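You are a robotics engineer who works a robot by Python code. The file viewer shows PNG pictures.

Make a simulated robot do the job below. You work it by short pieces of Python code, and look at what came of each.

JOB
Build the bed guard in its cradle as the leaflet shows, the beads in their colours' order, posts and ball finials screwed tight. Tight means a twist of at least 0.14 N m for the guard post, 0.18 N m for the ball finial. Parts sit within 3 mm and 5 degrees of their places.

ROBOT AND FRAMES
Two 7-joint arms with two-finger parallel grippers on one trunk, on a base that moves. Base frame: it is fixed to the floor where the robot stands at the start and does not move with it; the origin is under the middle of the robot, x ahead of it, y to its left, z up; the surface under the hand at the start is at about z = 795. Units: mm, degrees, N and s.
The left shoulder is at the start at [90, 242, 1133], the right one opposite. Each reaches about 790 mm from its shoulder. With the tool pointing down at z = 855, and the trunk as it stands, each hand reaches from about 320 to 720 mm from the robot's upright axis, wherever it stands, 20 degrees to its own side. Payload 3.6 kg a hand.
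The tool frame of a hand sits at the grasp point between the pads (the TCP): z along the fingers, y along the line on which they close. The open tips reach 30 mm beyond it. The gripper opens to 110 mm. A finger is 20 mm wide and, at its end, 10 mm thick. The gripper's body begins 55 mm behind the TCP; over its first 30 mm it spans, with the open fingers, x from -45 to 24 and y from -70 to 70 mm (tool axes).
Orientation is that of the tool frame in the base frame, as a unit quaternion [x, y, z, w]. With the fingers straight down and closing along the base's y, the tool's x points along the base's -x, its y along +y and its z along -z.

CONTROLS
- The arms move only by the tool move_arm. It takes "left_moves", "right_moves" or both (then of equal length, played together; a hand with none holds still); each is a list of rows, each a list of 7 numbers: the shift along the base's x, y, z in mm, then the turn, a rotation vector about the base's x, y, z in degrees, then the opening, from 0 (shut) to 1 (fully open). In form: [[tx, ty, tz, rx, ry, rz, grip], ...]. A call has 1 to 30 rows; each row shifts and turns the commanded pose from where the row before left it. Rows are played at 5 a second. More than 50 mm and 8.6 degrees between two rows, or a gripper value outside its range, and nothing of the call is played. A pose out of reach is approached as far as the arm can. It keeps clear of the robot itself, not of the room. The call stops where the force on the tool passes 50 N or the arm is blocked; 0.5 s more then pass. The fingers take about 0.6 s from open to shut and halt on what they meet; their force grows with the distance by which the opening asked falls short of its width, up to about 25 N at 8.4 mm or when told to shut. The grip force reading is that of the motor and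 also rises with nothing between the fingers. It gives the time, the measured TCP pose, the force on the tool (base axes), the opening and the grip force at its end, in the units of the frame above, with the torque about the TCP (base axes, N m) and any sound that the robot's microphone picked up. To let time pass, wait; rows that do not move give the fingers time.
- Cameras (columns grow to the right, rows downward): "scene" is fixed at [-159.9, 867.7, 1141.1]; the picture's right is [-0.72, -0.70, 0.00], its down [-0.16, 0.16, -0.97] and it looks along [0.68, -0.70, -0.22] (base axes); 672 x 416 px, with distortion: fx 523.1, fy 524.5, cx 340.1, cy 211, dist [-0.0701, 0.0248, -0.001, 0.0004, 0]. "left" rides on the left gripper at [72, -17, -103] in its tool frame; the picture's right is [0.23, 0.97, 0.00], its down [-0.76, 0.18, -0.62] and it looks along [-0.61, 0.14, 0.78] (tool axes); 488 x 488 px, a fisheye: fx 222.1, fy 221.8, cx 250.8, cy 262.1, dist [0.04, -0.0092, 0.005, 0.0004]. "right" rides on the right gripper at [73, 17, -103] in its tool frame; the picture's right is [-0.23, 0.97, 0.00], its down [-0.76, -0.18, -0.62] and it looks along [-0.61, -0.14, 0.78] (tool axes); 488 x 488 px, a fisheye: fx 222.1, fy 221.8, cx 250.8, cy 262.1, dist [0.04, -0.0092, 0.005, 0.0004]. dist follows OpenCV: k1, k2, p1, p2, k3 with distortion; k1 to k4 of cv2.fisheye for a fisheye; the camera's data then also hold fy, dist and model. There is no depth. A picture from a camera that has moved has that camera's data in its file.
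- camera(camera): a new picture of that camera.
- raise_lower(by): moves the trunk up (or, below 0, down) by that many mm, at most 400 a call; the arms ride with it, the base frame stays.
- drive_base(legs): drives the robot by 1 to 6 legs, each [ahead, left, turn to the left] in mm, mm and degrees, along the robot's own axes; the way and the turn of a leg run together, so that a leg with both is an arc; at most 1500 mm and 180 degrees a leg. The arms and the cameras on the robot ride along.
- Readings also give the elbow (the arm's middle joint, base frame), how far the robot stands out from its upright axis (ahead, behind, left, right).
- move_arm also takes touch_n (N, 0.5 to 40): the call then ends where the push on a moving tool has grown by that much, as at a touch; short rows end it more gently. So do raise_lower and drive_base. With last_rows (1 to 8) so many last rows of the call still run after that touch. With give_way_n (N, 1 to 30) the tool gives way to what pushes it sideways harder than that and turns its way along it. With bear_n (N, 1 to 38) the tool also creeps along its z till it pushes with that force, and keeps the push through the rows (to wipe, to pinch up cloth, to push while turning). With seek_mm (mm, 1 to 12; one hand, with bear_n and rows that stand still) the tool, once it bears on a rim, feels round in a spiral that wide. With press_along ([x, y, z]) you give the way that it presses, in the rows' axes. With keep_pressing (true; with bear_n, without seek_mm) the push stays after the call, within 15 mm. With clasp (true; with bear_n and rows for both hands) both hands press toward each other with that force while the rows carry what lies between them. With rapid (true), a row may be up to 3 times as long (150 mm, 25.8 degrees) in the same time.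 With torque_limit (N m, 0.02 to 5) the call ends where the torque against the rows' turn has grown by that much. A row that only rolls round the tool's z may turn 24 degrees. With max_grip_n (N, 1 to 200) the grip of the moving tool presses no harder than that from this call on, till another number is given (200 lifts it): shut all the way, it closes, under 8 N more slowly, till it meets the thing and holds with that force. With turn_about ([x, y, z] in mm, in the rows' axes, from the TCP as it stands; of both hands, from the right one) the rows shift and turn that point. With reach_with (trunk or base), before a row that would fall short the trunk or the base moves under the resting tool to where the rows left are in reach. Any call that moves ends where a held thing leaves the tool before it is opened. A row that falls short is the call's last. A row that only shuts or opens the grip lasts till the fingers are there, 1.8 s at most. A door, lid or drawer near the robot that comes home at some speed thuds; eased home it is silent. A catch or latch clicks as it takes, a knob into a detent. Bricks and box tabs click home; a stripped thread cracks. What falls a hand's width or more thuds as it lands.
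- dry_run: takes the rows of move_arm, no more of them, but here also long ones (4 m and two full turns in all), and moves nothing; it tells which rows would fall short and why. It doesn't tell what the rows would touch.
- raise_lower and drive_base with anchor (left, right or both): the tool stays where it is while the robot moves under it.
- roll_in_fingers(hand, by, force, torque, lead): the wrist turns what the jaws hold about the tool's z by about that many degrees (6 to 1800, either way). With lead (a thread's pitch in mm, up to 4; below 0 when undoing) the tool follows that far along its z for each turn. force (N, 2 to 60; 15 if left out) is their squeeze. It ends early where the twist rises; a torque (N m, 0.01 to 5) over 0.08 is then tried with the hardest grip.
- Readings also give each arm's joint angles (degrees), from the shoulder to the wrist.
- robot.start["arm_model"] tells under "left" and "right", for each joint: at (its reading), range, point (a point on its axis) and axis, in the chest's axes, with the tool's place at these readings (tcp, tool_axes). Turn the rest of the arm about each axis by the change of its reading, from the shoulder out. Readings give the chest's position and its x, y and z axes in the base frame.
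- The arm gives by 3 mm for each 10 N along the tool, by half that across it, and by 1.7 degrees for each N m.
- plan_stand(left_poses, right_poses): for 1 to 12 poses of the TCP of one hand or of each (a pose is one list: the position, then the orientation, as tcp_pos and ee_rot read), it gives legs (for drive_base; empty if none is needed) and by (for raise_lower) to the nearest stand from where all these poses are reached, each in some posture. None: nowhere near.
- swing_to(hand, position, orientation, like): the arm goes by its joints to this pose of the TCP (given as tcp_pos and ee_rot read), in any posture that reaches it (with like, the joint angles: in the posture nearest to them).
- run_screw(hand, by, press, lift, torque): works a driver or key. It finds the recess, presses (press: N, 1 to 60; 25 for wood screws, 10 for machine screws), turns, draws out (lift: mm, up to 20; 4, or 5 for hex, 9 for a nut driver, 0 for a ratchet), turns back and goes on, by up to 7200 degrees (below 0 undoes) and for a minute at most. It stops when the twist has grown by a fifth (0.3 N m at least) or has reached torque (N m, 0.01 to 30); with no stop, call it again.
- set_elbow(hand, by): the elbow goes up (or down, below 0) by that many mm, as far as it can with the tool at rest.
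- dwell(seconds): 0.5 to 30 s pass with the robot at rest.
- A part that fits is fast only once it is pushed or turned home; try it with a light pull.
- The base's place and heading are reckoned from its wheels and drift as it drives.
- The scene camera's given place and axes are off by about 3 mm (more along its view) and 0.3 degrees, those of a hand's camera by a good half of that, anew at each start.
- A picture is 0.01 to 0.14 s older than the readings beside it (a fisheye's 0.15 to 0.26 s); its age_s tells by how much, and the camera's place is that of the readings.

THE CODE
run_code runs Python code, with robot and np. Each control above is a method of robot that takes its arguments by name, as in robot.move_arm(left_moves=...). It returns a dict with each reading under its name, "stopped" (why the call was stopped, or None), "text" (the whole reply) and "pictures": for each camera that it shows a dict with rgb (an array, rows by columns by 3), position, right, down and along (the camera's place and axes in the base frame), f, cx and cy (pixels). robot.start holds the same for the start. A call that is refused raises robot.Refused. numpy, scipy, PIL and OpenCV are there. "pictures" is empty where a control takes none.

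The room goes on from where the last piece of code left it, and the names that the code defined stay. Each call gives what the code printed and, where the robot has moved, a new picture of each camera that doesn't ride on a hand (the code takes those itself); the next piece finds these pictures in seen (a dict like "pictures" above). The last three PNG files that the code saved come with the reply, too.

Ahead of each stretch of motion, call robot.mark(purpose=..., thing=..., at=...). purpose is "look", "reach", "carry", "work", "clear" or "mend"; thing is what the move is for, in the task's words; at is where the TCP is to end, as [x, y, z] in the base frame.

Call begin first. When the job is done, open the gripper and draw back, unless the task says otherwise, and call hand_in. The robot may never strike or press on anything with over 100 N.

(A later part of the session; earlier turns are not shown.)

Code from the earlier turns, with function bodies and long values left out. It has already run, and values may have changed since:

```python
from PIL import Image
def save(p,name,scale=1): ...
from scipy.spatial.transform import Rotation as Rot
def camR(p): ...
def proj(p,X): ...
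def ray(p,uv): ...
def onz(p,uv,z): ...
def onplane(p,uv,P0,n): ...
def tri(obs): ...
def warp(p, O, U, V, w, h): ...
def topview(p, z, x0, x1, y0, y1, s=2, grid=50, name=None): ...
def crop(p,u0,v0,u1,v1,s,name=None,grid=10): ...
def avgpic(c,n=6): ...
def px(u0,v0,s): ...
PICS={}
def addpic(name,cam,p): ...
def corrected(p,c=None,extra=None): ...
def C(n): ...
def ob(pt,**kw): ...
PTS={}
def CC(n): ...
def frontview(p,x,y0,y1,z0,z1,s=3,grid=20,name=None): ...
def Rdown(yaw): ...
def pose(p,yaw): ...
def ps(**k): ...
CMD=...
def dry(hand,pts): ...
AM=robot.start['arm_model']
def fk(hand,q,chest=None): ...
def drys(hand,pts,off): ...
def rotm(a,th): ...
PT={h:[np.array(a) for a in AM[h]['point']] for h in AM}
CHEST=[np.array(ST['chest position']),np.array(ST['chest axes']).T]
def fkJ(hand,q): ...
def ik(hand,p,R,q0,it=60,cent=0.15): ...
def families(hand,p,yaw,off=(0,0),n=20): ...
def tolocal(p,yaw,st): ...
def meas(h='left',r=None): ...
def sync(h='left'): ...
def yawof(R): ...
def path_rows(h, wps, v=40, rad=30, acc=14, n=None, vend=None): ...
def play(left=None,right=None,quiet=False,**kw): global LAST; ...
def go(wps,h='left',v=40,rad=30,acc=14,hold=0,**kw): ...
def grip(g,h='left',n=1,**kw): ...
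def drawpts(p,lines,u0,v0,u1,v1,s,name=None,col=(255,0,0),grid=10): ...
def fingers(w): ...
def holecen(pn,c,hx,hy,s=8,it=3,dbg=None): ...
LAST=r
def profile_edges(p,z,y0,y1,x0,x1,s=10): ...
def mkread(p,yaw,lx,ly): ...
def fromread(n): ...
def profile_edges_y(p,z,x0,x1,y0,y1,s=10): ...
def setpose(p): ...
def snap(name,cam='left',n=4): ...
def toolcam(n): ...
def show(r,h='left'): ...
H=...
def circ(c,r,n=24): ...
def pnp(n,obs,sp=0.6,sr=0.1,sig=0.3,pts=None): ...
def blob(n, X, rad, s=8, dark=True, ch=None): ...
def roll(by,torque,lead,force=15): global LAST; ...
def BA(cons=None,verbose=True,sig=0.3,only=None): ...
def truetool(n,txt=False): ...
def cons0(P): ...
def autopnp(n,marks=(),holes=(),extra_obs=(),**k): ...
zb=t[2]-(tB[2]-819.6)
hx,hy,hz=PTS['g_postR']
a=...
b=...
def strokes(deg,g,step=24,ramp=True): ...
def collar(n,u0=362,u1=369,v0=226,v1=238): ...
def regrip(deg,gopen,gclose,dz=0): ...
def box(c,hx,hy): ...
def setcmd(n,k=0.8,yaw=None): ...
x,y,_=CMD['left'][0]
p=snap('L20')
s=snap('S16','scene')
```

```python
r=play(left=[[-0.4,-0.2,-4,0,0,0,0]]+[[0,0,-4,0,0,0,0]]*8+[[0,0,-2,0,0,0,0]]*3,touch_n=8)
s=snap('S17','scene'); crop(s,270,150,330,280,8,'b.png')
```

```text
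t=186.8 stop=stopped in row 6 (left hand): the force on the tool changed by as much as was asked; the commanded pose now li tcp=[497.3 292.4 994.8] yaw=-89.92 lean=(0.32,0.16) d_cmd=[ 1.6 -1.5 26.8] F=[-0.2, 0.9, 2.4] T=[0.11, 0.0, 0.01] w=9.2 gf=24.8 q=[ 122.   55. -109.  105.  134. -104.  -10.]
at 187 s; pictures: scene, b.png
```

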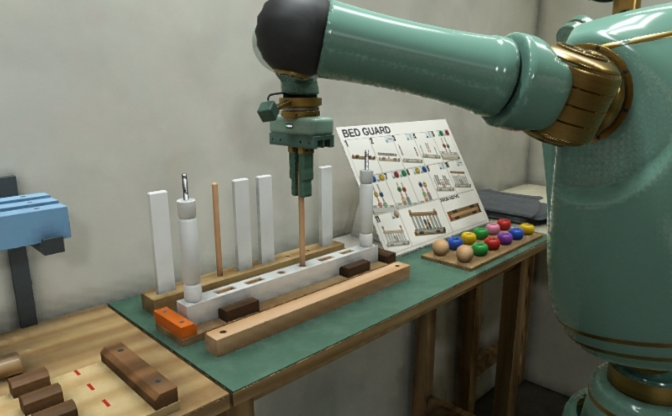

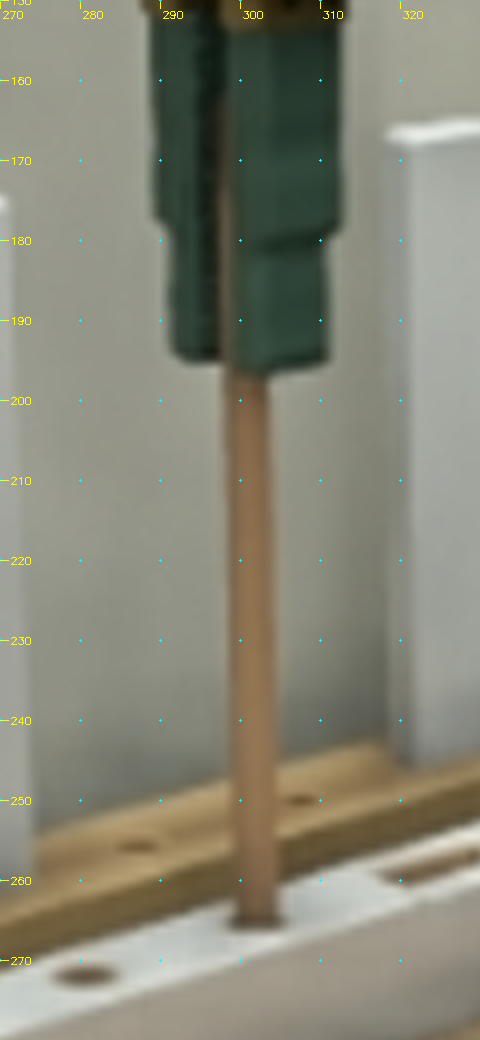

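```python
robot.mark(purpose='work',thing='right dowel',at=[496.1,294.1,980])
r=play(left=[[-0.9,1.4,-1,0,0,0,0]]+[[0,0,-2,0,0,0,0]]*12,touch_n=18)
s=snap('S18','scene'); crop(s,270,150,330,280,8,'b.png')
```

```text
t=189.7 stop=None tcp=[495.7 293.4 973.5] yaw=-90.00 lean=(0.49,-0.16) d_cmd=[-0.7 -0.4  3.7] F=[-0.4, -1.3, 7.9] T=[-0.11, 0.03, -0.01] w=9.2 gf=25.0 q=[ 119.   56. -109.  106.  130. -101.  -12.]
at 190 s; pictures: scene, b.png
```

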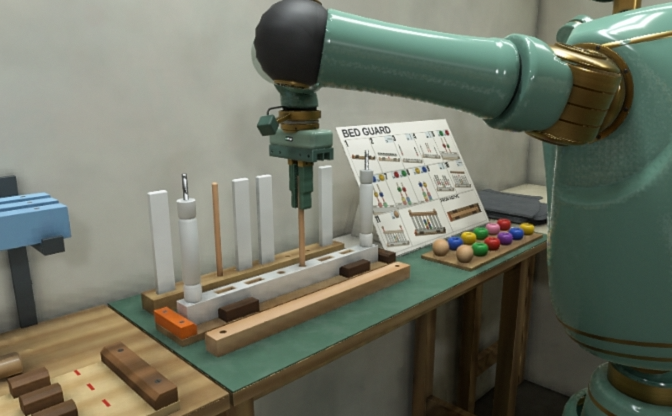

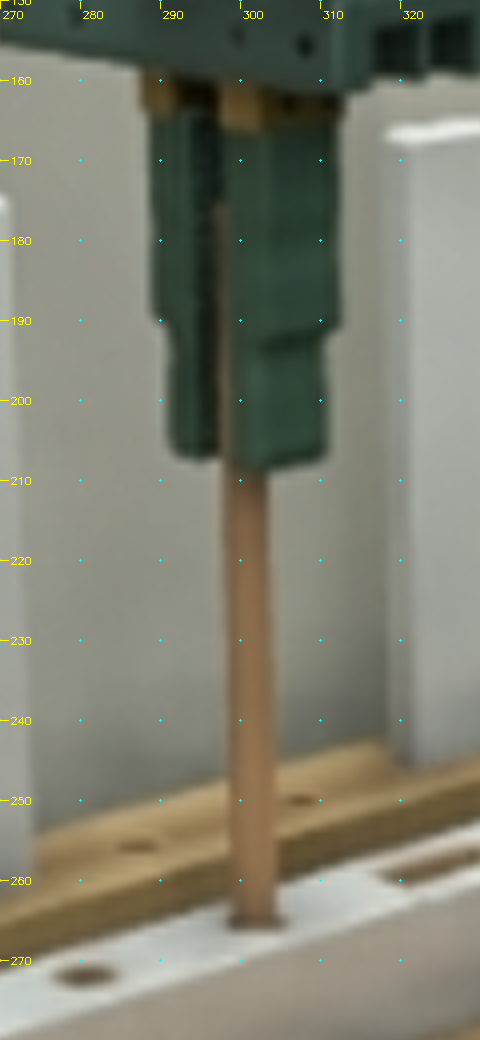

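```python
p=snap('L21')
r=play(left=[[0,0,-1,0,0,0,0]]*8,touch_n=12)
p2=snap('L22')
Image.fromarray(np.hstack([crop(PICS[n],225,150,275,305,7) for n in('L20','L21','L22')])).save('a.png')
```

```text
t=191.5 stop=stopped in row 7 (left hand): the force on the tool changed by as much as was asked; the commanded pose now li tcp=[497.2 293.2 974.4] yaw=-90.00 lean=(0.00,-0.16) d_cmd=[ 0.8 -0.6 12.6] F=[0.2, 0.1, 2.8] T=[-0.14, 0.1, 0.0] w=9.2 gf=25.1 q=[ 119.   56. -108.  105.  130. -101.  -12.]
at 192 s; pictures: scene, a.png
```

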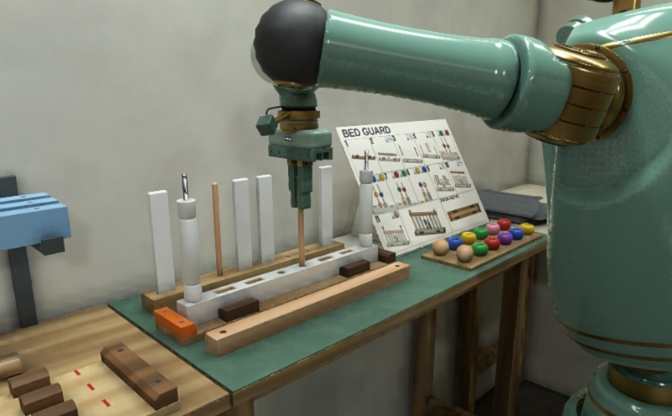

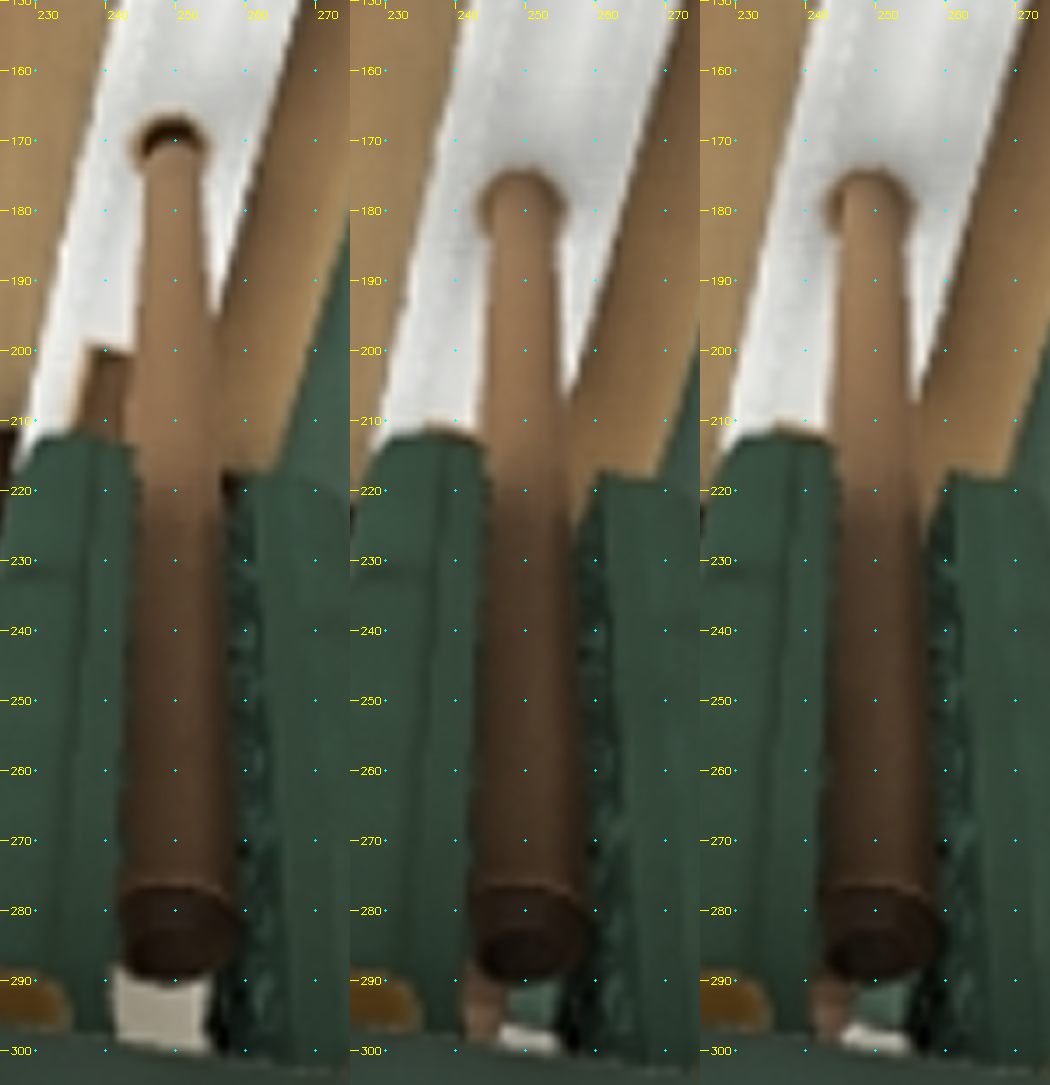

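```python
r=play(left=[[-0.4,0.5,1,0,0,0,0],[0,0,1,0,0,0,0],[0,0,1,0,0,0,0]]+[[0,0,0,0,0,0,0]]*3); print(r.get('left_mean force'))
```

```text
t=192.8 stop=None tcp=[495.5 294.6 976.2] yaw=-90.08 lean=(0.32,-0.32) d_cmd=[-1.3  0.9 -1.2] F=[0.2, -1.1, -1.7] T=[-0.25, -0.11, -0.03] w=9.2 gf=25.3 q=[ 120.   57. -108.  106.  130. -101.  -12.]
[0.78, -1.9, -1.26]
at 193 s; pictures: scene
```

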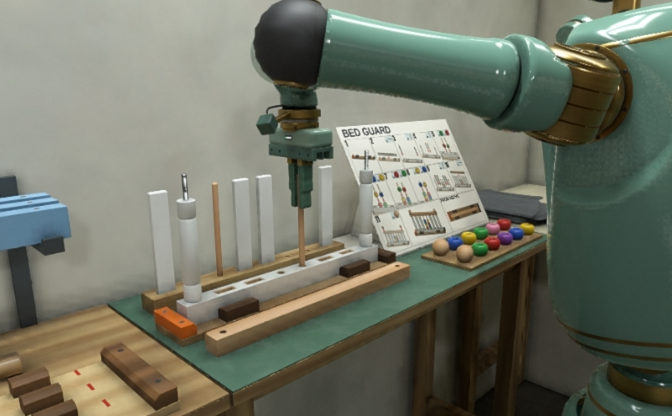

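```python
r=play(left=[[0.4,-1.0,-2,0,0,0,0]]+[[0,0,-1.5,0,0,0,0]]*5,touch_n=12)
robot.mark(purpose='clear',thing='right dowel',at=[496,294,1035])
r=grip(0.26)
CMD['left']=[meas()[0],Rdown(-90)]
x,y,_=CMD['left'][0]
robot.mark(purpose='reach',thing='left dowel',at=[601.7,395.4,962])
r=go([((x,y,1042),-90),((601.7,395.4,1042),-90),((601.7,395.4,1022),-90)],rad=[14,16],v=40,hold=2)
p=snap('L23'); save(p,'a.png',2.5); s=snap('S19','scene'); crop(s,270,150,330,280,8,'b.png')
```

```text
t=194.6 stop=stopped in row 6 (left hand): the force on the tool changed by as much as was asked; the commanded pose now li tcp=[496.6 293.5 973.3] yaw=-90.00 lean=(0.08,-0.08) d_cmd=[-0.6  0.8  5.4] F=[-1.9, 0.6, 2.4] T=[-0.01, 0.08, 0.0] w=9.2 gf=24.9 q=[ 119.   56. -108.  105.  130. -102.  -12.]
t=195.1 stop=None tcp=[496.1 293.  974. ] yaw=-90.00 lean=(0.00,0.00) d_cmd=[-0.5 -0.5  0.7] F=[-0.7, -0.1, 0.5] T=[0.0, -0.01, -0.03] w=28.0 gf=0.1 q=[ 119.   56. -108.  105.  130. -102.  -11.]
t=197.5 stop=None tcp=[ 603.   399.2 1020.5] yaw=-90.00 lean=(0.00,0.00) d_cmd=[ 1.3  3.8 -1.5] F=[0.3, -0.2, 0.6] T=[-0.01, -0.02, 0.02] w=28.0 gf=0.1 q=[ 116.   47. -102.   63.  137. -114.  -37.]
at 198 s; pictures: scene, a.png, b.png
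```

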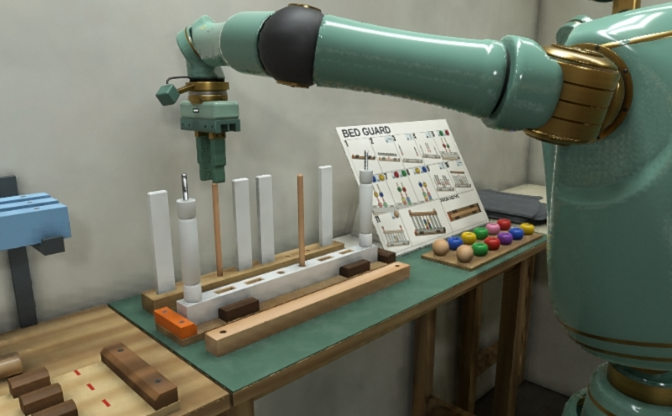

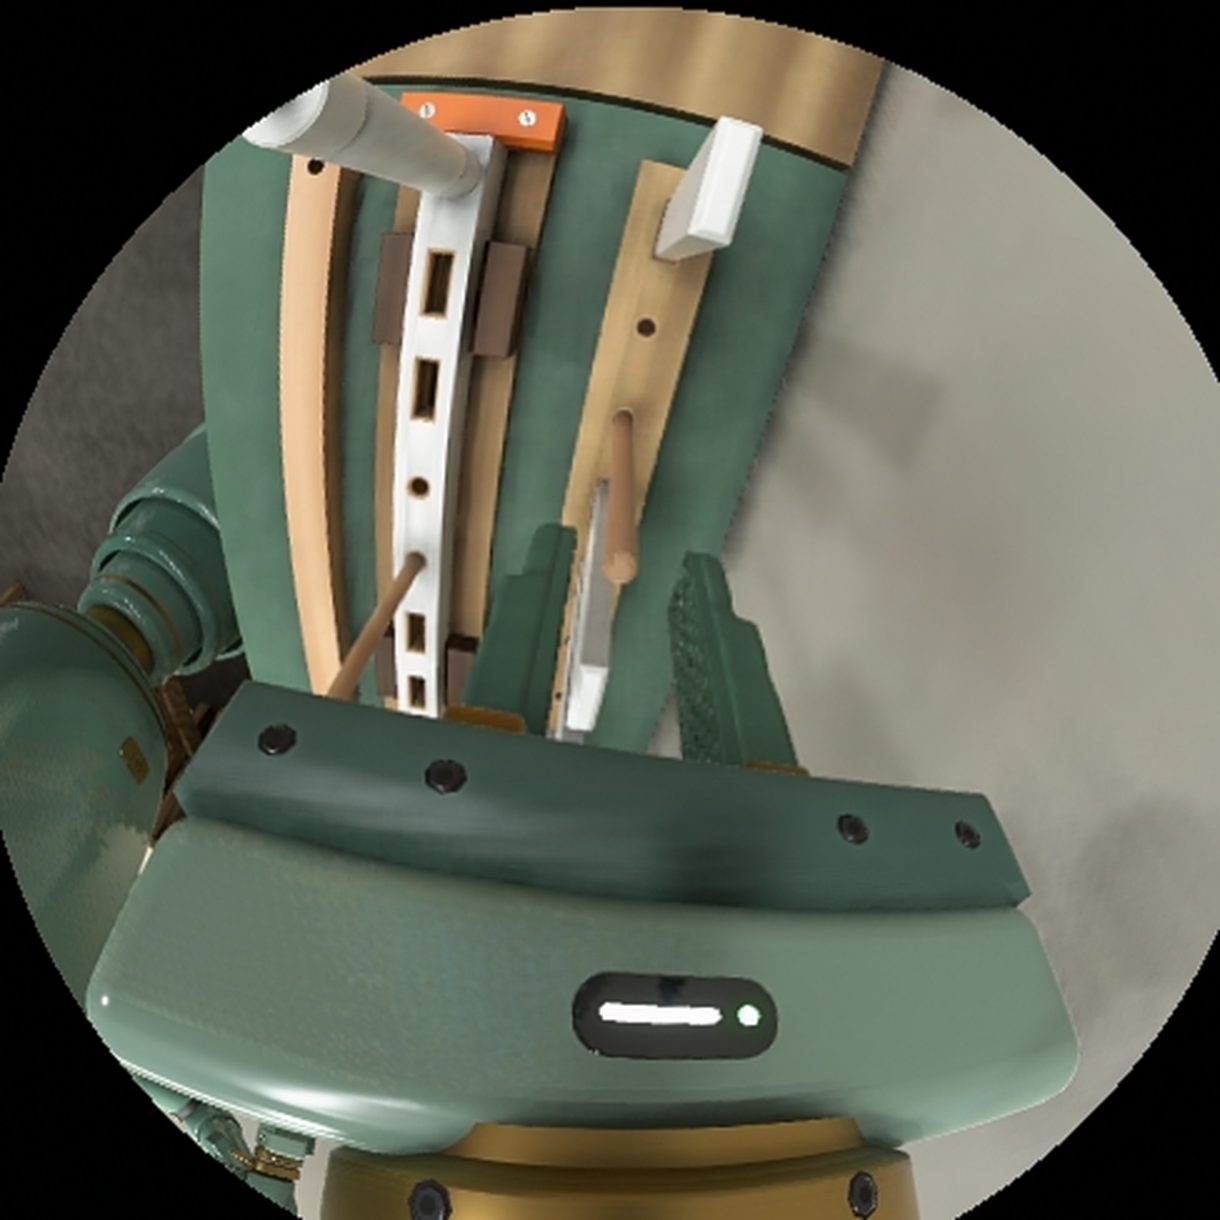

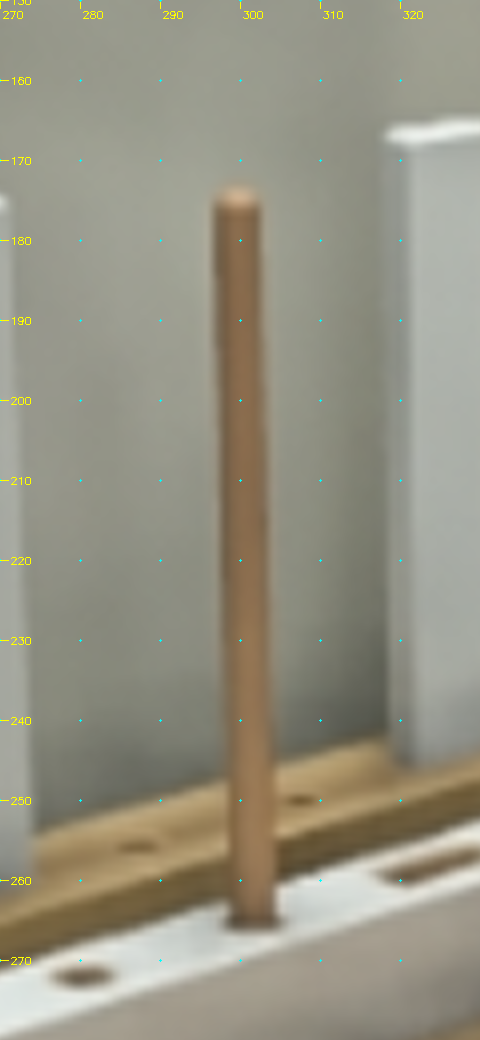

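```python
autopnp('L23',('t_L','oscr1','oscr2'),('g_s1','g_s2','g_dowL'),sp=.7,sr=.12)
setcmd('L23',yaw=-90,k=.5)
t=CMD['left'][0]; CMD['left'][0]=t+np.array([-0.3,-0.8,0])
r=go([((601.7,395.4,1000),-90),((601.7,395.4,962),-90)],v=30)
r=grip(0.0,n=2)
tD=meas()[0]
robot.mark(purpose='carry',thing='left dowel',at=[496.3,341.9,975])
x,y,_=CMD['left'][0]
r=go([((x,y,1024),-90),((496.3,341.9,1024),-90),((496.3,341.9,1010),-90)],rad=[22,12],v=32,acc=12,hold=2)
p=snap('L24'); s=snap('S20','scene')
autopnp('L24',(),('g_s1','g_s2','g_s3'),sp=.7,sr=.12)
t,R=truetool('L24'); zb=t[2]-(tD[2]-801); print(zb)
hx,hy,hz=PTS['g_dowL']
a=drawpts(CC('L24'),[circ((hx,hy,zb+1),4.8),circ((hx,hy,zb+183),4.8),circ((hx,hy,hz),7)],225,150,275,300,8)
b=drawpts(C('S20'),[circ((hx,hy,zb+1),4.8),circ((hx,hy,hz),7),[(hx,hy,hz),(hx,hy,zb+100)]],260,200,300,280,15)
Image.fromarray(np.hstack([a,b])).save('a.png')
```

```text
L23 extra [-0.14  1.04 -0.4   0.07  0.12 -0.05] res [[-0.0, -0.1], [2.0, -2.6], [-0.4, 0.1], [-0.1, 0.5], [-0.1, 0.3], [-0.1, 0.1]]
  true tcp [ 602.8  398.4 1021.5] shift [-0.2 -0.8  1. ] lean [-0.02 -0.12]
t=198.8 stop=None tcp=[601.5 396.8 960.7] yaw=-90.16 lean=(0.00,0.00) d_cmd=[-0.2  1.4 -1.3] F=[-0.2, 1.2, 0.2] T=[0.0, 0.01, 0.01] w=28.0 gf=0.0 q=[ 111.   48. -104.   66.  132. -104.  -40.]
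t=199.6 stop=None tcp=[601.3 394.9 959.8] yaw=-90.00 lean=(0.00,0.00) d_cmd=[-0.4 -0.5 -2.2] F=[0.3, -0.6, -0.3] T=[0.01, 0.01, -0.02] w=9.0 gf=25.4 q=[ 111.   48. -104.   66.  132. -104.  -40.]
t=202.0 stop=None tcp=[ 495.8  341.9 1008.9] yaw=-90.00 lean=(0.00,0.00) d_cmd=[-0.5  0.  -1.1] F=[-0.4, -0.1, -0.9] T=[0.02, 0.02, -0.03] w=9.0 gf=25.0 q=[ 122.   61. -106.  102.  135. -110.  -16.]
Traceback (most recent call last):
  File "code58", line 12, in <module>
    autopnp('L24',(),('g_s1','g_s2','g_s3'),sp=.7,sr=.12)
    ~~~~~~~^^^^^^^^^^^^^^^^^^^^^^^^^^^^^^^^^^^^^^^^^^^^^^
  File "code41", line 7, in autopnp
    pnp(n,o,**k)
    ~~~^^^^^^^^^
  File "code34", line 5, in pnp
    s=least_squares(f,np.zeros(6),loss='soft_l1',f_scale=2); p['extra']=s.x
ValueError: Residuals are not finite in the initial point.
at 202 s; pictures: scene
```

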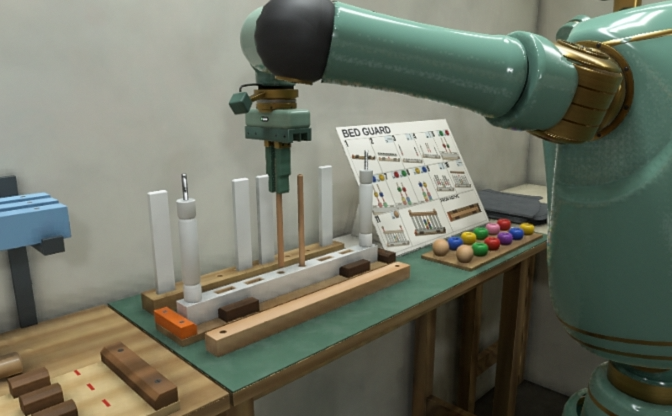

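```python
import warnings; warnings.filterwarnings('ignore')
def autopnp(n,marks=(),holes=(),extra_obs=(),tol=3.5,**k):
    o=[]
    for m in marks:
        try: uv=blob(n,PTS[m],8)
        except Exception: continue
        if np.all(np.isfinite(uv)) and np.linalg.norm(uv-proj(C(n),PTS[m]))<tol: o.append((m,uv))
    for h in holes:
        try: uv,c,a=holecen(n,PTS[h],11,H['h'+h[1:]][1]+1)
        except Exception: continue
        ok=(440<a<540) if h[2]=='s' else (105<a<185)
        if ok and np.all(np.isfinite(uv)) and np.linalg.norm(uv-proj(C(n),PTS[h]))<tol: o.append((h,uv))
    o+=list(extra_obs); print([m for m,_ in o if isinstance(m,str)])
    if o: pnp(n,o,**k)
    else: PICS[n]['extra']=np.zeros(6)
autopnp('L24',('t_L','oscr1','oscr2'),('g_s1','g_s2'),sp=.7,sr=.12)
t,R=truetool('L24'); zb=t[2]-(tD[2]-801); print(zb)
hx,hy,hz=PTS['g_dowL']
a=drawpts(CC('L24'),[circ((hx,hy,zb+1),4.8),circ((hx,hy,zb+183),4.8),circ((hx,hy,hz),7)],225,150,275,300,8)
b=drawpts(C('S20'),[circ((hx,hy,zb+1),4.8),circ((hx,hy,hz),7),[(hx,hy,hz),(hx,hy,zb+100)]],260,200,300,280,15)
Image.fromarray(np.hstack([a,b])).save('a.png')
```

```text
['t_L', 'oscr1', 'oscr2', 'g_s1', 'g_s2']
L24 extra [ 0.24  0.66  0.24  0.06  0.04 -0.15] res [[0.1, -0.1], [-0.3, -0.3], [0.8, 0.4], [-0.2, 0.2], [-0.1, -0.1]]
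  true tcp [ 496.1  341.2 1009.2] shift [ 0.3 -0.7  0.3] lean [ 0.08 -0.09]
850.3990388492604
at 202 s; pictures: a.png
```

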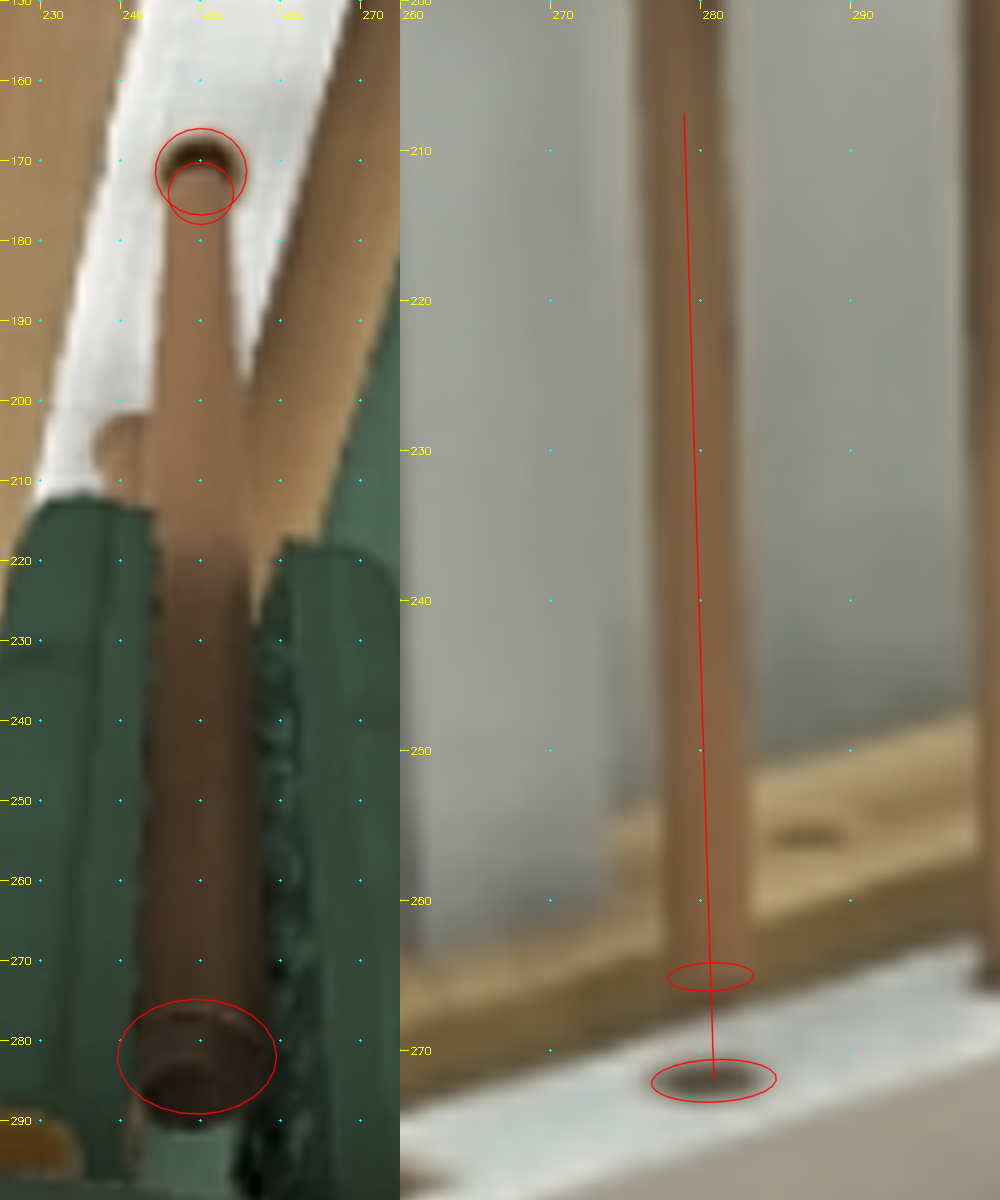

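```python
r=play(left=[[0.1,0.2,-4,0,0,0,0],[0,0,-4,0,0,0,0]]+[[0,0,-2.5,0,0,0,0]]*4+[[0,0,-4,0,0,0,0]]*4+[[0,0,-2,0,0,0,0]]*6,touch_n=14)
p=snap('L25'); Image.fromarray(np.hstack([crop(PICS[n],225,150,275,305,6) for n in('L24','L25')])).save('a.png')
```

```text
t=204.1 stop=stopped in row 8 (left hand): the force on the tool changed by as much as was asked; the commanded pose now li tcp=[496.1 339.3 994.1] yaw=-89.92 lean=(-0.00,0.32) d_cmd=[-0.3 -2.8 30.1] F=[0.4, -0.4, 1.7] T=[-0.09, 0.02, -0.01] w=9.0 gf=24.2 q=[ 120.   61. -106.  102.  133. -108.  -16.]
at 204 s; pictures: scene, a.png
```

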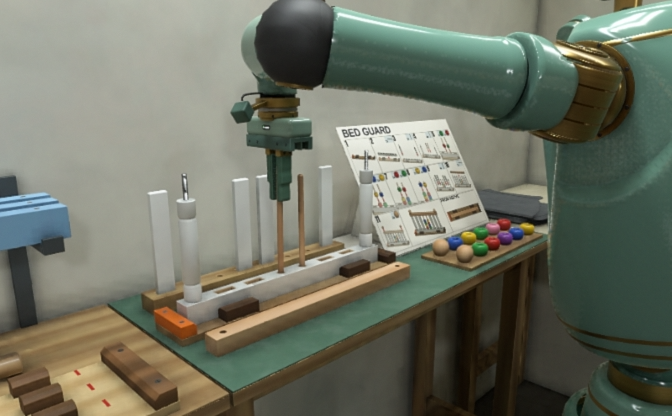

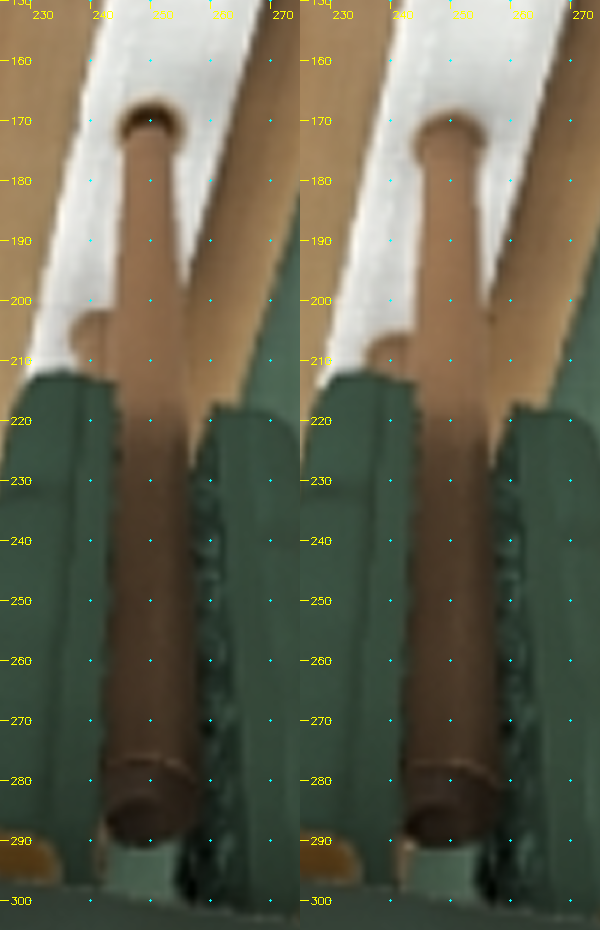

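```python
robot.mark(purpose='work',thing='left dowel',at=[496.3,341.9,973])
r=play(left=[[0.1,1.2,0,-0.15,0,0,0],[0,1.0,-1,-0.1,0,0,0]]+[[0,0,-2,0,0,0,0]]*11+[[0,0,-1.2,0,0,0,0]]*5,touch_n=18)
p=snap('L25'); Image.fromarray(np.hstack([crop(PICS[n],225,150,275,305,6) for n in('L24','L25')])).save('a.png')
```

```text
t=208.4 stop=stopped in row 18 (left hand): the force on the tool changed by as much as was asked; the commanded pose now l tcp=[496.  340.6 974.1] yaw=-90.00 lean=(0.49,-0.32) d_cmd=[-0.2 -0.9  9. ] F=[-0.5, -0.5, 2.9] T=[-0.07, -0.09, 0.03] w=9.0 gf=24.9 q=[ 117.   62. -105.  103.  129. -104.  -18.]
at 208 s; pictures: scene, a.png
```

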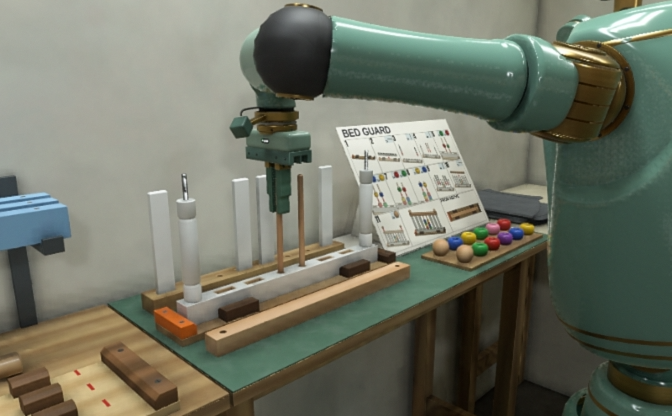

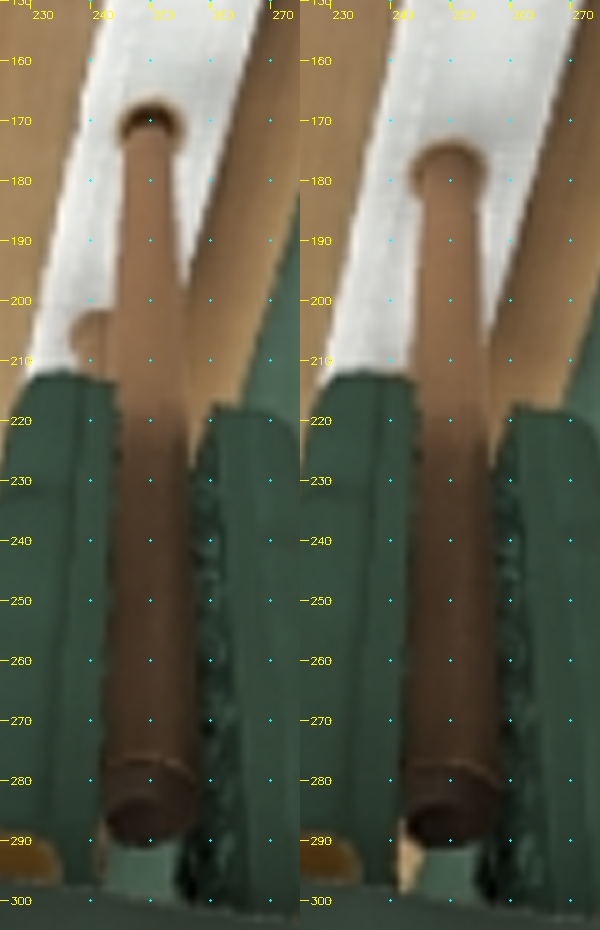

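```python
def simpath(q,pts,st,step=10):
    q=np.array(q,float); rg=np.array(AM['left']['range']); out=[]
    x,Rx,el,J=fkJ('left',q); Rz=Rot.from_euler('z',st[2],degrees=True); W=lambda v:Rz.apply(v)+[st[0],st[1],0]
    for p,y in pts:
        pl,yl=tolocal(p,y,st); x0,R0,_,_=fkJ('left',q); R0=Rot.from_matrix(R0); dR=(Rdown(yl)*R0.inv()).as_rotvec()
        n=int(max(np.linalg.norm(pl-x0)/step,np.degrees(np.linalg.norm(dR))/3))+1; mind=1e9; mm=1e9
        for k in range(1,n+1):
            xt=x0+(pl-x0)*k/n; Rt=(Rot.from_rotvec(dR*k/n)*R0).as_matrix()
            for _ in range(2):
                x,Rx,el,J=fkJ('left',q); e=np.concatenate([(xt-x)/200,Rot.from_matrix(Rt@Rx.T).as_rotvec()]); q=q+np.degrees(np.linalg.pinv(J)@e)
            wr=W(x-Rx[:,2]*190); E=W(el); sh=W(CHEST[0]+CHEST[1]@PT['left'][1])
            seg=np.vstack([np.linspace(sh,E,12),np.linspace(E,wr,12)])
            for o in [(496,128.5,1027),(496,508.5,1027),(496,294,999),(496,342,999),(622,72,1066),(601,136,985)]: mind=min(mind,np.linalg.norm(seg-o,axis=1).min())
            mm=min(mm,np.min(np.minimum(q-rg[:,0],rg[:,1]-q)))
        print('  ',p,'q',np.round(q),'elbow',np.round(E),'clear',round(mind),'margin',round(mm))
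    return q
qn=LAST['left_joint angles']; print(qn,LAST['left_elbow'])
q1=simpath(qn,[((496,341,1045),-90),((420,170,1045),-70)],(0,0,0))
for st in [(0,-30,-22),(20,-60,-15)]:
    print(st); simpath(q1,[((363,-132,900),-90),((363,-132,834),-90),((410,60,1045),-90),((496,342,1045),-90),((496,342,946),-90),((410,60,1045),-90),((362,-77,834),-90),((410,60,1045),-90),((362,-298,834),-90),((410,60,1045),-90),((422,-298,834),-90),((410,60,1045),-90),((362,-20,840),-90)],st)
```

```text
[116.6, 62.3, -105.4, 103.1, 129.4, -104.4, -17.5] [254.0, 505.1, 1179.2]
   (496, 341, 1045) q [ 127.   60. -106.  100.  142. -116.  -12.] elbow [ 255.  498. 1204.] clear 168 margin 22
   (420, 170, 1045) q [ 134.   43. -108.  120.  144. -100.   32.] elbow [ 303.  434. 1259.] clear 225 margin 20
(0, -30, -22)
   (363, -132, 900) q [ 115.   18. -112.  120.  116.  -80.   54.] elbow [ 477.  112. 1197.] clear 167 margin 21
   (363, -132, 834) q [ 107.   16. -117.  117.  104.  -77.   55.] elbow [ 481.  101. 1148.] clear 123 margin 24
   (410, 60, 1045) q [ 145.   61. -115.  137.  147. -103.   35.] elbow [ 397.  349. 1246.] clear 126 margin 6
   (496, 342, 1045) q [ 148.  103. -109.  112.  169. -168.   21.] elbow [ 269.  456. 1095.] clear 206 margin -5
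   (496, 342, 946) q [ 170.  118. -135.  116.  150. -167.   14.] elbow [ 255.  434. 1005.] clear 123 margin -3
   (410, 60, 1045) q [ 168.   50. -142.  137.  145.  -82.   18.] elbow [ 357.  331. 1321.] clear 125 margin -22
   (362, -77, 834) q [ 125.   12. -138.  127.   98.  -50.   52.] elbow [ 462.   92. 1236.] clear 178 margin 4
   (410, 60, 1045) q [ 169.   50. -143.  137.  145.  -82.   17.] elbow [ 356.  331. 1323.] clear 179 margin 1
   (362, -298, 834) q [ 115.  -19. -129.   77.  135.  -62.   30.] elbow [ 391.  -60. 1186.] clear 232 margin 3
   (410, 60, 1045) q [ 169.   50. -143.  137.  145.  -82.   17.] elbow [ 356.  330. 1323.] clear 232 margin 1
   (422, -298, 834) q [ 112.  -15. -129.   67.  138.  -67.   21.] elbow [ 407.  -47. 1168.] clear 229 margin 4
   (410, 60, 1045) q [ 169.   50. -143.  137.  145.  -82.   17.] elbow [ 356.  330. 1323.] clear 229 margin 1
   (362, -20, 840) q [ 126.   23. -141.  136.   91.  -53.   54.] elbow [ 470.  152. 1237.] clear 147 margin 2
(20, -60, -15)
   (363, -132, 900) q [ 115.   13. -111.  122.  115.  -80.   54.] elbow [ 474.  113. 1197.] clear 168 margin 19
   (363, -132, 834) q [ 106.   11. -116.  118.  104.  -77.   54.] elbow [ 479.  103. 1147.] clear 122 margin 23
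   (410, 60, 1045) q [ 143.   57. -112.  137.  146. -101.   31.] elbow [ 381.  348. 1253.] clear 125 margin 6
   (496, 342, 1045) q [ 151.   96. -116.  110.  155. -150.    3.] elbow [ 254.  451. 1118.] clear 216 margin 7
   (496, 342, 946) q [ 155.  104. -134.  113.  129. -128.  -15.] elbow [ 234.  451. 1077.] clear 134 margin 12
   (410, 60, 1045) q [ 152.   54. -122.  137.  145.  -94.   25.] elbow [ 368.  343. 1280.] clear 137 margin 6
   (362, -77, 834) q [ 114.   17. -125.  128.   98.  -68.   54.] elbow [ 479.  136. 1182.] clear 132 margin 5
   (410, 60, 1045) q [ 152.   54. -123.  137.  145.  -93.   24.] elbow [ 367.  343. 1282.] clear 136 margin 5
   (362, -298, 834) q [ 109.  -19. -119.   79.  125.  -72.   38.] elbow [ 413.  -46. 1158.] clear 217 margin 4
   (410, 60, 1045) q [ 152.   54. -123.  137.  145.  -93.   24.] elbow [ 367.  342. 1282.] clear 217 margin 5
   (422, -298, 834) q [ 106.  -16. -119.   70.  127.  -75.   27.] elbow [ 423.  -34. 1144.] clear 200 margin 7
   (410, 60, 1045) q [ 153.   54. -123.  137.  145.  -93.   24.] elbow [ 367.  342. 1283.] clear 200 margin 7
   (362, -20, 840) q [ 115.   28. -129.  137.   93.  -70.   53.] elbow [ 475.  198. 1184.] clear 117 margin 2
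at 208 s; pictures: none, as the robot has not moved
```

```python
print('A'); qa=simpath(q1,[((363,-132,900),-60),((363,-132,834),-60),((410,60,1045),-75),((496,342,1045),-90),((496,342,946),-90),((410,60,1045),-75),((422,-187,834),-60),((410,60,1045),-75),((496,342,1045),-90)],(0,0,0))
for st in [(60,-130,0),(60,-110,-5),(75,-150,0),(50,-90,-10)]:
    print(st); simpath(qa,[((430,60,1045),-90),((421,-297,834),-90),((430,60,1045),-90),((496,294,1045),-90),((496,342,1045),-90),((496,342,1000),-90),((430,60,1045),-90),((362,-298,834),-90)],st)
def dry2(pts,st=(0,0,0)):
    p,R=meas(); rows=[]
    for q,yaw in pts:
        q,yl=tolocal(q,yaw,st); R2=Rdown(yl)
        rows.append(list(q-p)+list(np.degrees((R2*R.inv()).as_rotvec()))+[0.4]); p=q; R=R2
    print(st,robot.dry_run(left_moves=[list(map(float,r)) for r in rows])['text'])
for b in [(363,-132),(422,-187),(362,-242)]:
    dry2([((496,341,1045),-90),((410,60,1045),-90),((b[0],b[1],900),-90),((b[0],b[1],834),-90)])
for st in [(60,-130,0),(60,-110,-5),(75,-150,0),(50,-90,-10)]:
    dry2([((496,341,1045),-90),((430,60,1045),-90),((421,-297,900),-90),((421,-297,834),-90),((430,60,1045),-90),((496,342,1045),-90),((430,60,1045),-90),((362,-298,900),-90),((362,-298,834),-90)],st)
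```

```text
A
   (363, -132, 900) q [ 116.  -15. -110.   90.  127.  -79.   62.] elbow [ 379.  136. 1197.] clear 195 margin 8
   (363, -132, 834) q [ 108.  -17. -116.   87.  119.  -74.   61.] elbow [ 381.  126. 1153.] clear 164 margin 6
   (410, 60, 1045) q [ 132.   24. -104.  113.  144.  -94.   37.] elbow [ 350.  340. 1278.] clear 165 margin 8
   (496, 342, 1045) q [ 126.   60. -104.  100.  143. -117.  -12.] elbow [ 255.  499. 1202.] clear 217 margin 20
   (496, 342, 946) q [ 113.   62. -104.  103.  126. -102.  -18.] elbow [ 258.  505. 1160.] clear 137 margin 23
   (410, 60, 1045) q [ 131.   24. -103.  113.  144.  -95.   37.] elbow [ 352.  341. 1275.] clear 140 margin 20
   (422, -187, 834) q [ 101.  -26. -114.   58.  126.  -82.   46.] elbow [ 358.   79. 1119.] clear 165 margin -3
   (410, 60, 1045) q [ 131.   24. -103.  113.  144.  -95.   37.] elbow [ 352.  341. 1275.] clear 165 margin -2
   (496, 342, 1045) q [ 125.   61. -103.  100.  143. -118.  -11.] elbow [ 255.  499. 1200.] clear 217 margin 20
(60, -130, 0)
   (430, 60, 1045) q [ 133.   51. -103.  131.  145. -105.   20.] elbow [ 341.  335. 1241.] clear 208 margin 13
   (421, -297, 834) q [  99.  -20. -109.   78.  116.  -85.   33.] elbow [ 433.  -22. 1112.] clear 154 margin 3
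   (430, 60, 1045) q [ 133.   51. -103.  131.  145. -105.   20.] elbow [ 341.  335. 1242.] clear 154 margin 5
   (496, 294, 1045) q [ 131.   77. -105.  107.  145. -126.  -15.] elbow [ 237.  409. 1174.] clear 213 margin 13
   (496, 342, 1045) q [ 131.   80. -105.  101.  144. -129.  -23.] elbow [ 224.  414. 1166.] clear 229 margin 19
   (496, 342, 1000) q [ 125.   82. -106.  103.  135. -119.  -29.] elbow [ 218.  416. 1154.] clear 190 margin 22
   (430, 60, 1045) q [ 133.   51. -103.  131.  145. -104.   20.] elbow [ 341.  335. 1242.] clear 191 margin 13
   (362, -298, 834) q [ 101.  -23. -110.   88.  115.  -83.   44.] elbow [ 428.  -34. 1122.] clear 168 margin 0
(60, -110, -5)
   (430, 60, 1045) q [ 135.   54. -104.  135.  146. -105.   26.] elbow [ 366.  343. 1241.] clear 203 margin 9
   (421, -297, 834) q [  99.  -18. -109.   79.  116.  -85.   36.] elbow [ 448.  -23. 1113.] clear 154 margin 5
   (430, 60, 1045) q [ 135.   54. -104.  135.  146. -105.   25.] elbow [ 366.  342. 1241.] clear 154 margin 7
   (496, 294, 1045) q [ 136.   85. -107.  113.  148. -132.   -8.] elbow [ 249.  425. 1158.] clear 213 margin 9
   (496, 342, 1045) q [ 136.   88. -107.  107.  148. -136.  -14.] elbow [ 234.  429. 1148.] clear 225 margin 16
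   (496, 342, 1000) q [ 132.   90. -110.  109.  137. -125.  -22.] elbow [ 225.  431. 1138.] clear 188 margin 19
   (430, 60, 1045) q [ 136.   54. -105.  135.  146. -104.   25.] elbow [ 365.  342. 1244.] clear 190 margin 9
   (362, -298, 834) q [ 102.  -21. -111.   87.  115.  -82.   46.] elbow [ 440.  -38. 1126.] clear 172 margin 2
(75, -150, 0)
   (430, 60, 1045) q [ 134.   56. -103.  135.  147. -106.   20.] elbow [ 336.  334. 1235.] clear 207 margin 9
   (421, -297, 834) q [ 100.  -17. -109.   86.  114.  -85.   38.] elbow [ 456.  -25. 1116.] clear 154 margin 6
   (430, 60, 1045) q [ 134.   56. -103.  135.  147. -106.   20.] elbow [ 336.  334. 1235.] clear 154 margin 8
   (496, 294, 1045) q [ 133.   81. -106.  108.  146. -129.  -16.] elbow [ 234.  395. 1166.] clear 213 margin 10
   (496, 342, 1045) q [ 132.   84. -105.  101.  145. -132.  -24.] elbow [ 222.  398. 1159.] clear 228 margin 18
   (496, 342, 1000) q [ 127.   86. -107.  103.  135. -121.  -31.] elbow [ 215.  400. 1148.] clear 189 margin 21
   (430, 60, 1045) q [ 134.   56. -103.  135.  147. -106.   20.] elbow [ 335.  334. 1236.] clear 191 margin 9
   (362, -298, 834) q [ 102.  -20. -110.   95.  112.  -82.   49.] elbow [ 449.  -41. 1125.] clear 169 margin 3
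(50, -90, -10)
   (430, 60, 1045) q [ 136.   57. -105.  136.  147. -105.   30.] elbow [ 384.  346. 1238.] clear 191 margin 8
   (421, -297, 834) q [  99.  -15. -109.   78.  116.  -85.   37.] elbow [ 452.  -23. 1112.] clear 152 margin 8
   (430, 60, 1045) q [ 136.   57. -105.  136.  147. -105.   29.] elbow [ 384.  346. 1238.] clear 152 margin 8
   (496, 294, 1045) q [ 140.   90. -109.  116.  151. -138.   -1.] elbow [ 261.  435. 1142.] clear 213 margin 8
   (496, 342, 1045) q [ 141.   94. -108.  110.  152. -144.   -6.] elbow [ 244.  439. 1129.] clear 219 margin 12
   (496, 342, 1000) q [ 140.   97. -114.  112.  140. -132.  -15.] elbow [ 234.  440. 1117.] clear 185 margin 15
   (430, 60, 1045) q [ 139.   56. -108.  136.  146. -103.   28.] elbow [ 381.  345. 1245.] clear 186 margin 7
   (362, -298, 834) q [ 103.  -18. -112.   86.  116.  -81.   47.] elbow [ 442.  -41. 1130.] clear 176 margin 5
(0, 0, 0) every row is in reach
(0, 0, 0) every row is in reach
(0, 0, 0) left hand would fall short: row 3, 4 (row 3: joint 2 at its end (1 is at the shoulder); short by 44.0 mm and 0.0 degrees; no clear posture reaches the last pose from here; it does with the base -71.0 mm ahead and -71.0 to the left; it does with the tool turned by [-15.0, 0.0, 0.0] degrees about the base axes; with reach_with the robot looks for a place from which the rows are in reach)
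(60, -130, 0) every row is in reach
(60, -110, -5) every row is in reach
(75, -150, 0) every row is in reach
(50, -90, -10) every row is in reach
at 208 s; pictures: scene
```

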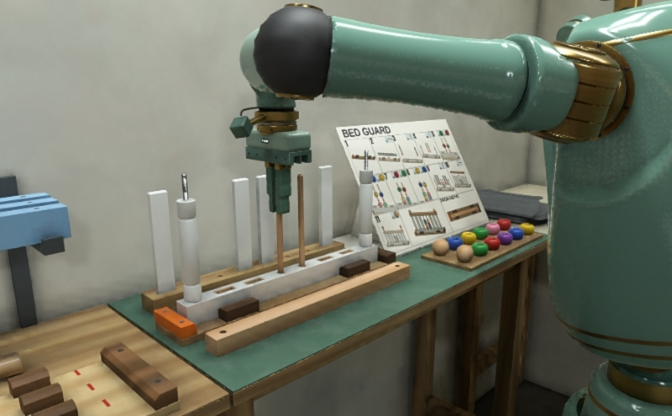

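```python
robot.mark(purpose='clear',thing='left dowel',at=[496,341,1035])
r=grip(0.28)
CMD['left']=[meas()[0],Rot.from_rotvec(.5*(meas()[1]*Rdown(-90).inv()).as_rotvec())*Rdown(-90)]
x,y,_=CMD['left'][0]
robot.mark(purpose='reach',thing='red bead',at=[363,-132,835])
r=go([((x,y,1046),-90,0.28),((425,170,1040),-90,0.42),((375,-80,975),-90,0.44),((363,-132,915),-90,0.44),((363,-132,880),-90,0.44)],rad=[14,70,50,15],v=46,hold=3)
print(r['left_elbow'])
p=snap('L26'); save(p,'a.png',2.5); s=snap('S21','scene')
topview(C('L26'),827.5,320,470,-230,20,6,grid=10,name='b.png')
```

```text
t=209.1 stop=None tcp=[496.4 342.  974.1] yaw=-90.00 lean=(0.16,-0.16) d_cmd=[0.4 1.4 0. ] F=[-0.4, -0.4, -0.5] T=[0.01, -0.01, 0.0] w=31.1 gf=0.1 q=[ 117.   62. -106.  103.  130. -105.  -17.]
t=213.4 stop=None tcp=[ 362.2 -132.9  879.7] yaw=-89.92 lean=(0.16,-0.16) d_cmd=[-0.8 -0.9 -0.3] F=[-0.8, 0.1, 1.2] T=[-0.03, -0.01, -0.01] w=48.0 gf=0.1 q=[ 109.  -14. -109.   89.  122.  -82.   34.]
[382.6, 141.0, 1167.9]
at 213 s; pictures: scene, a.png, b.png
```

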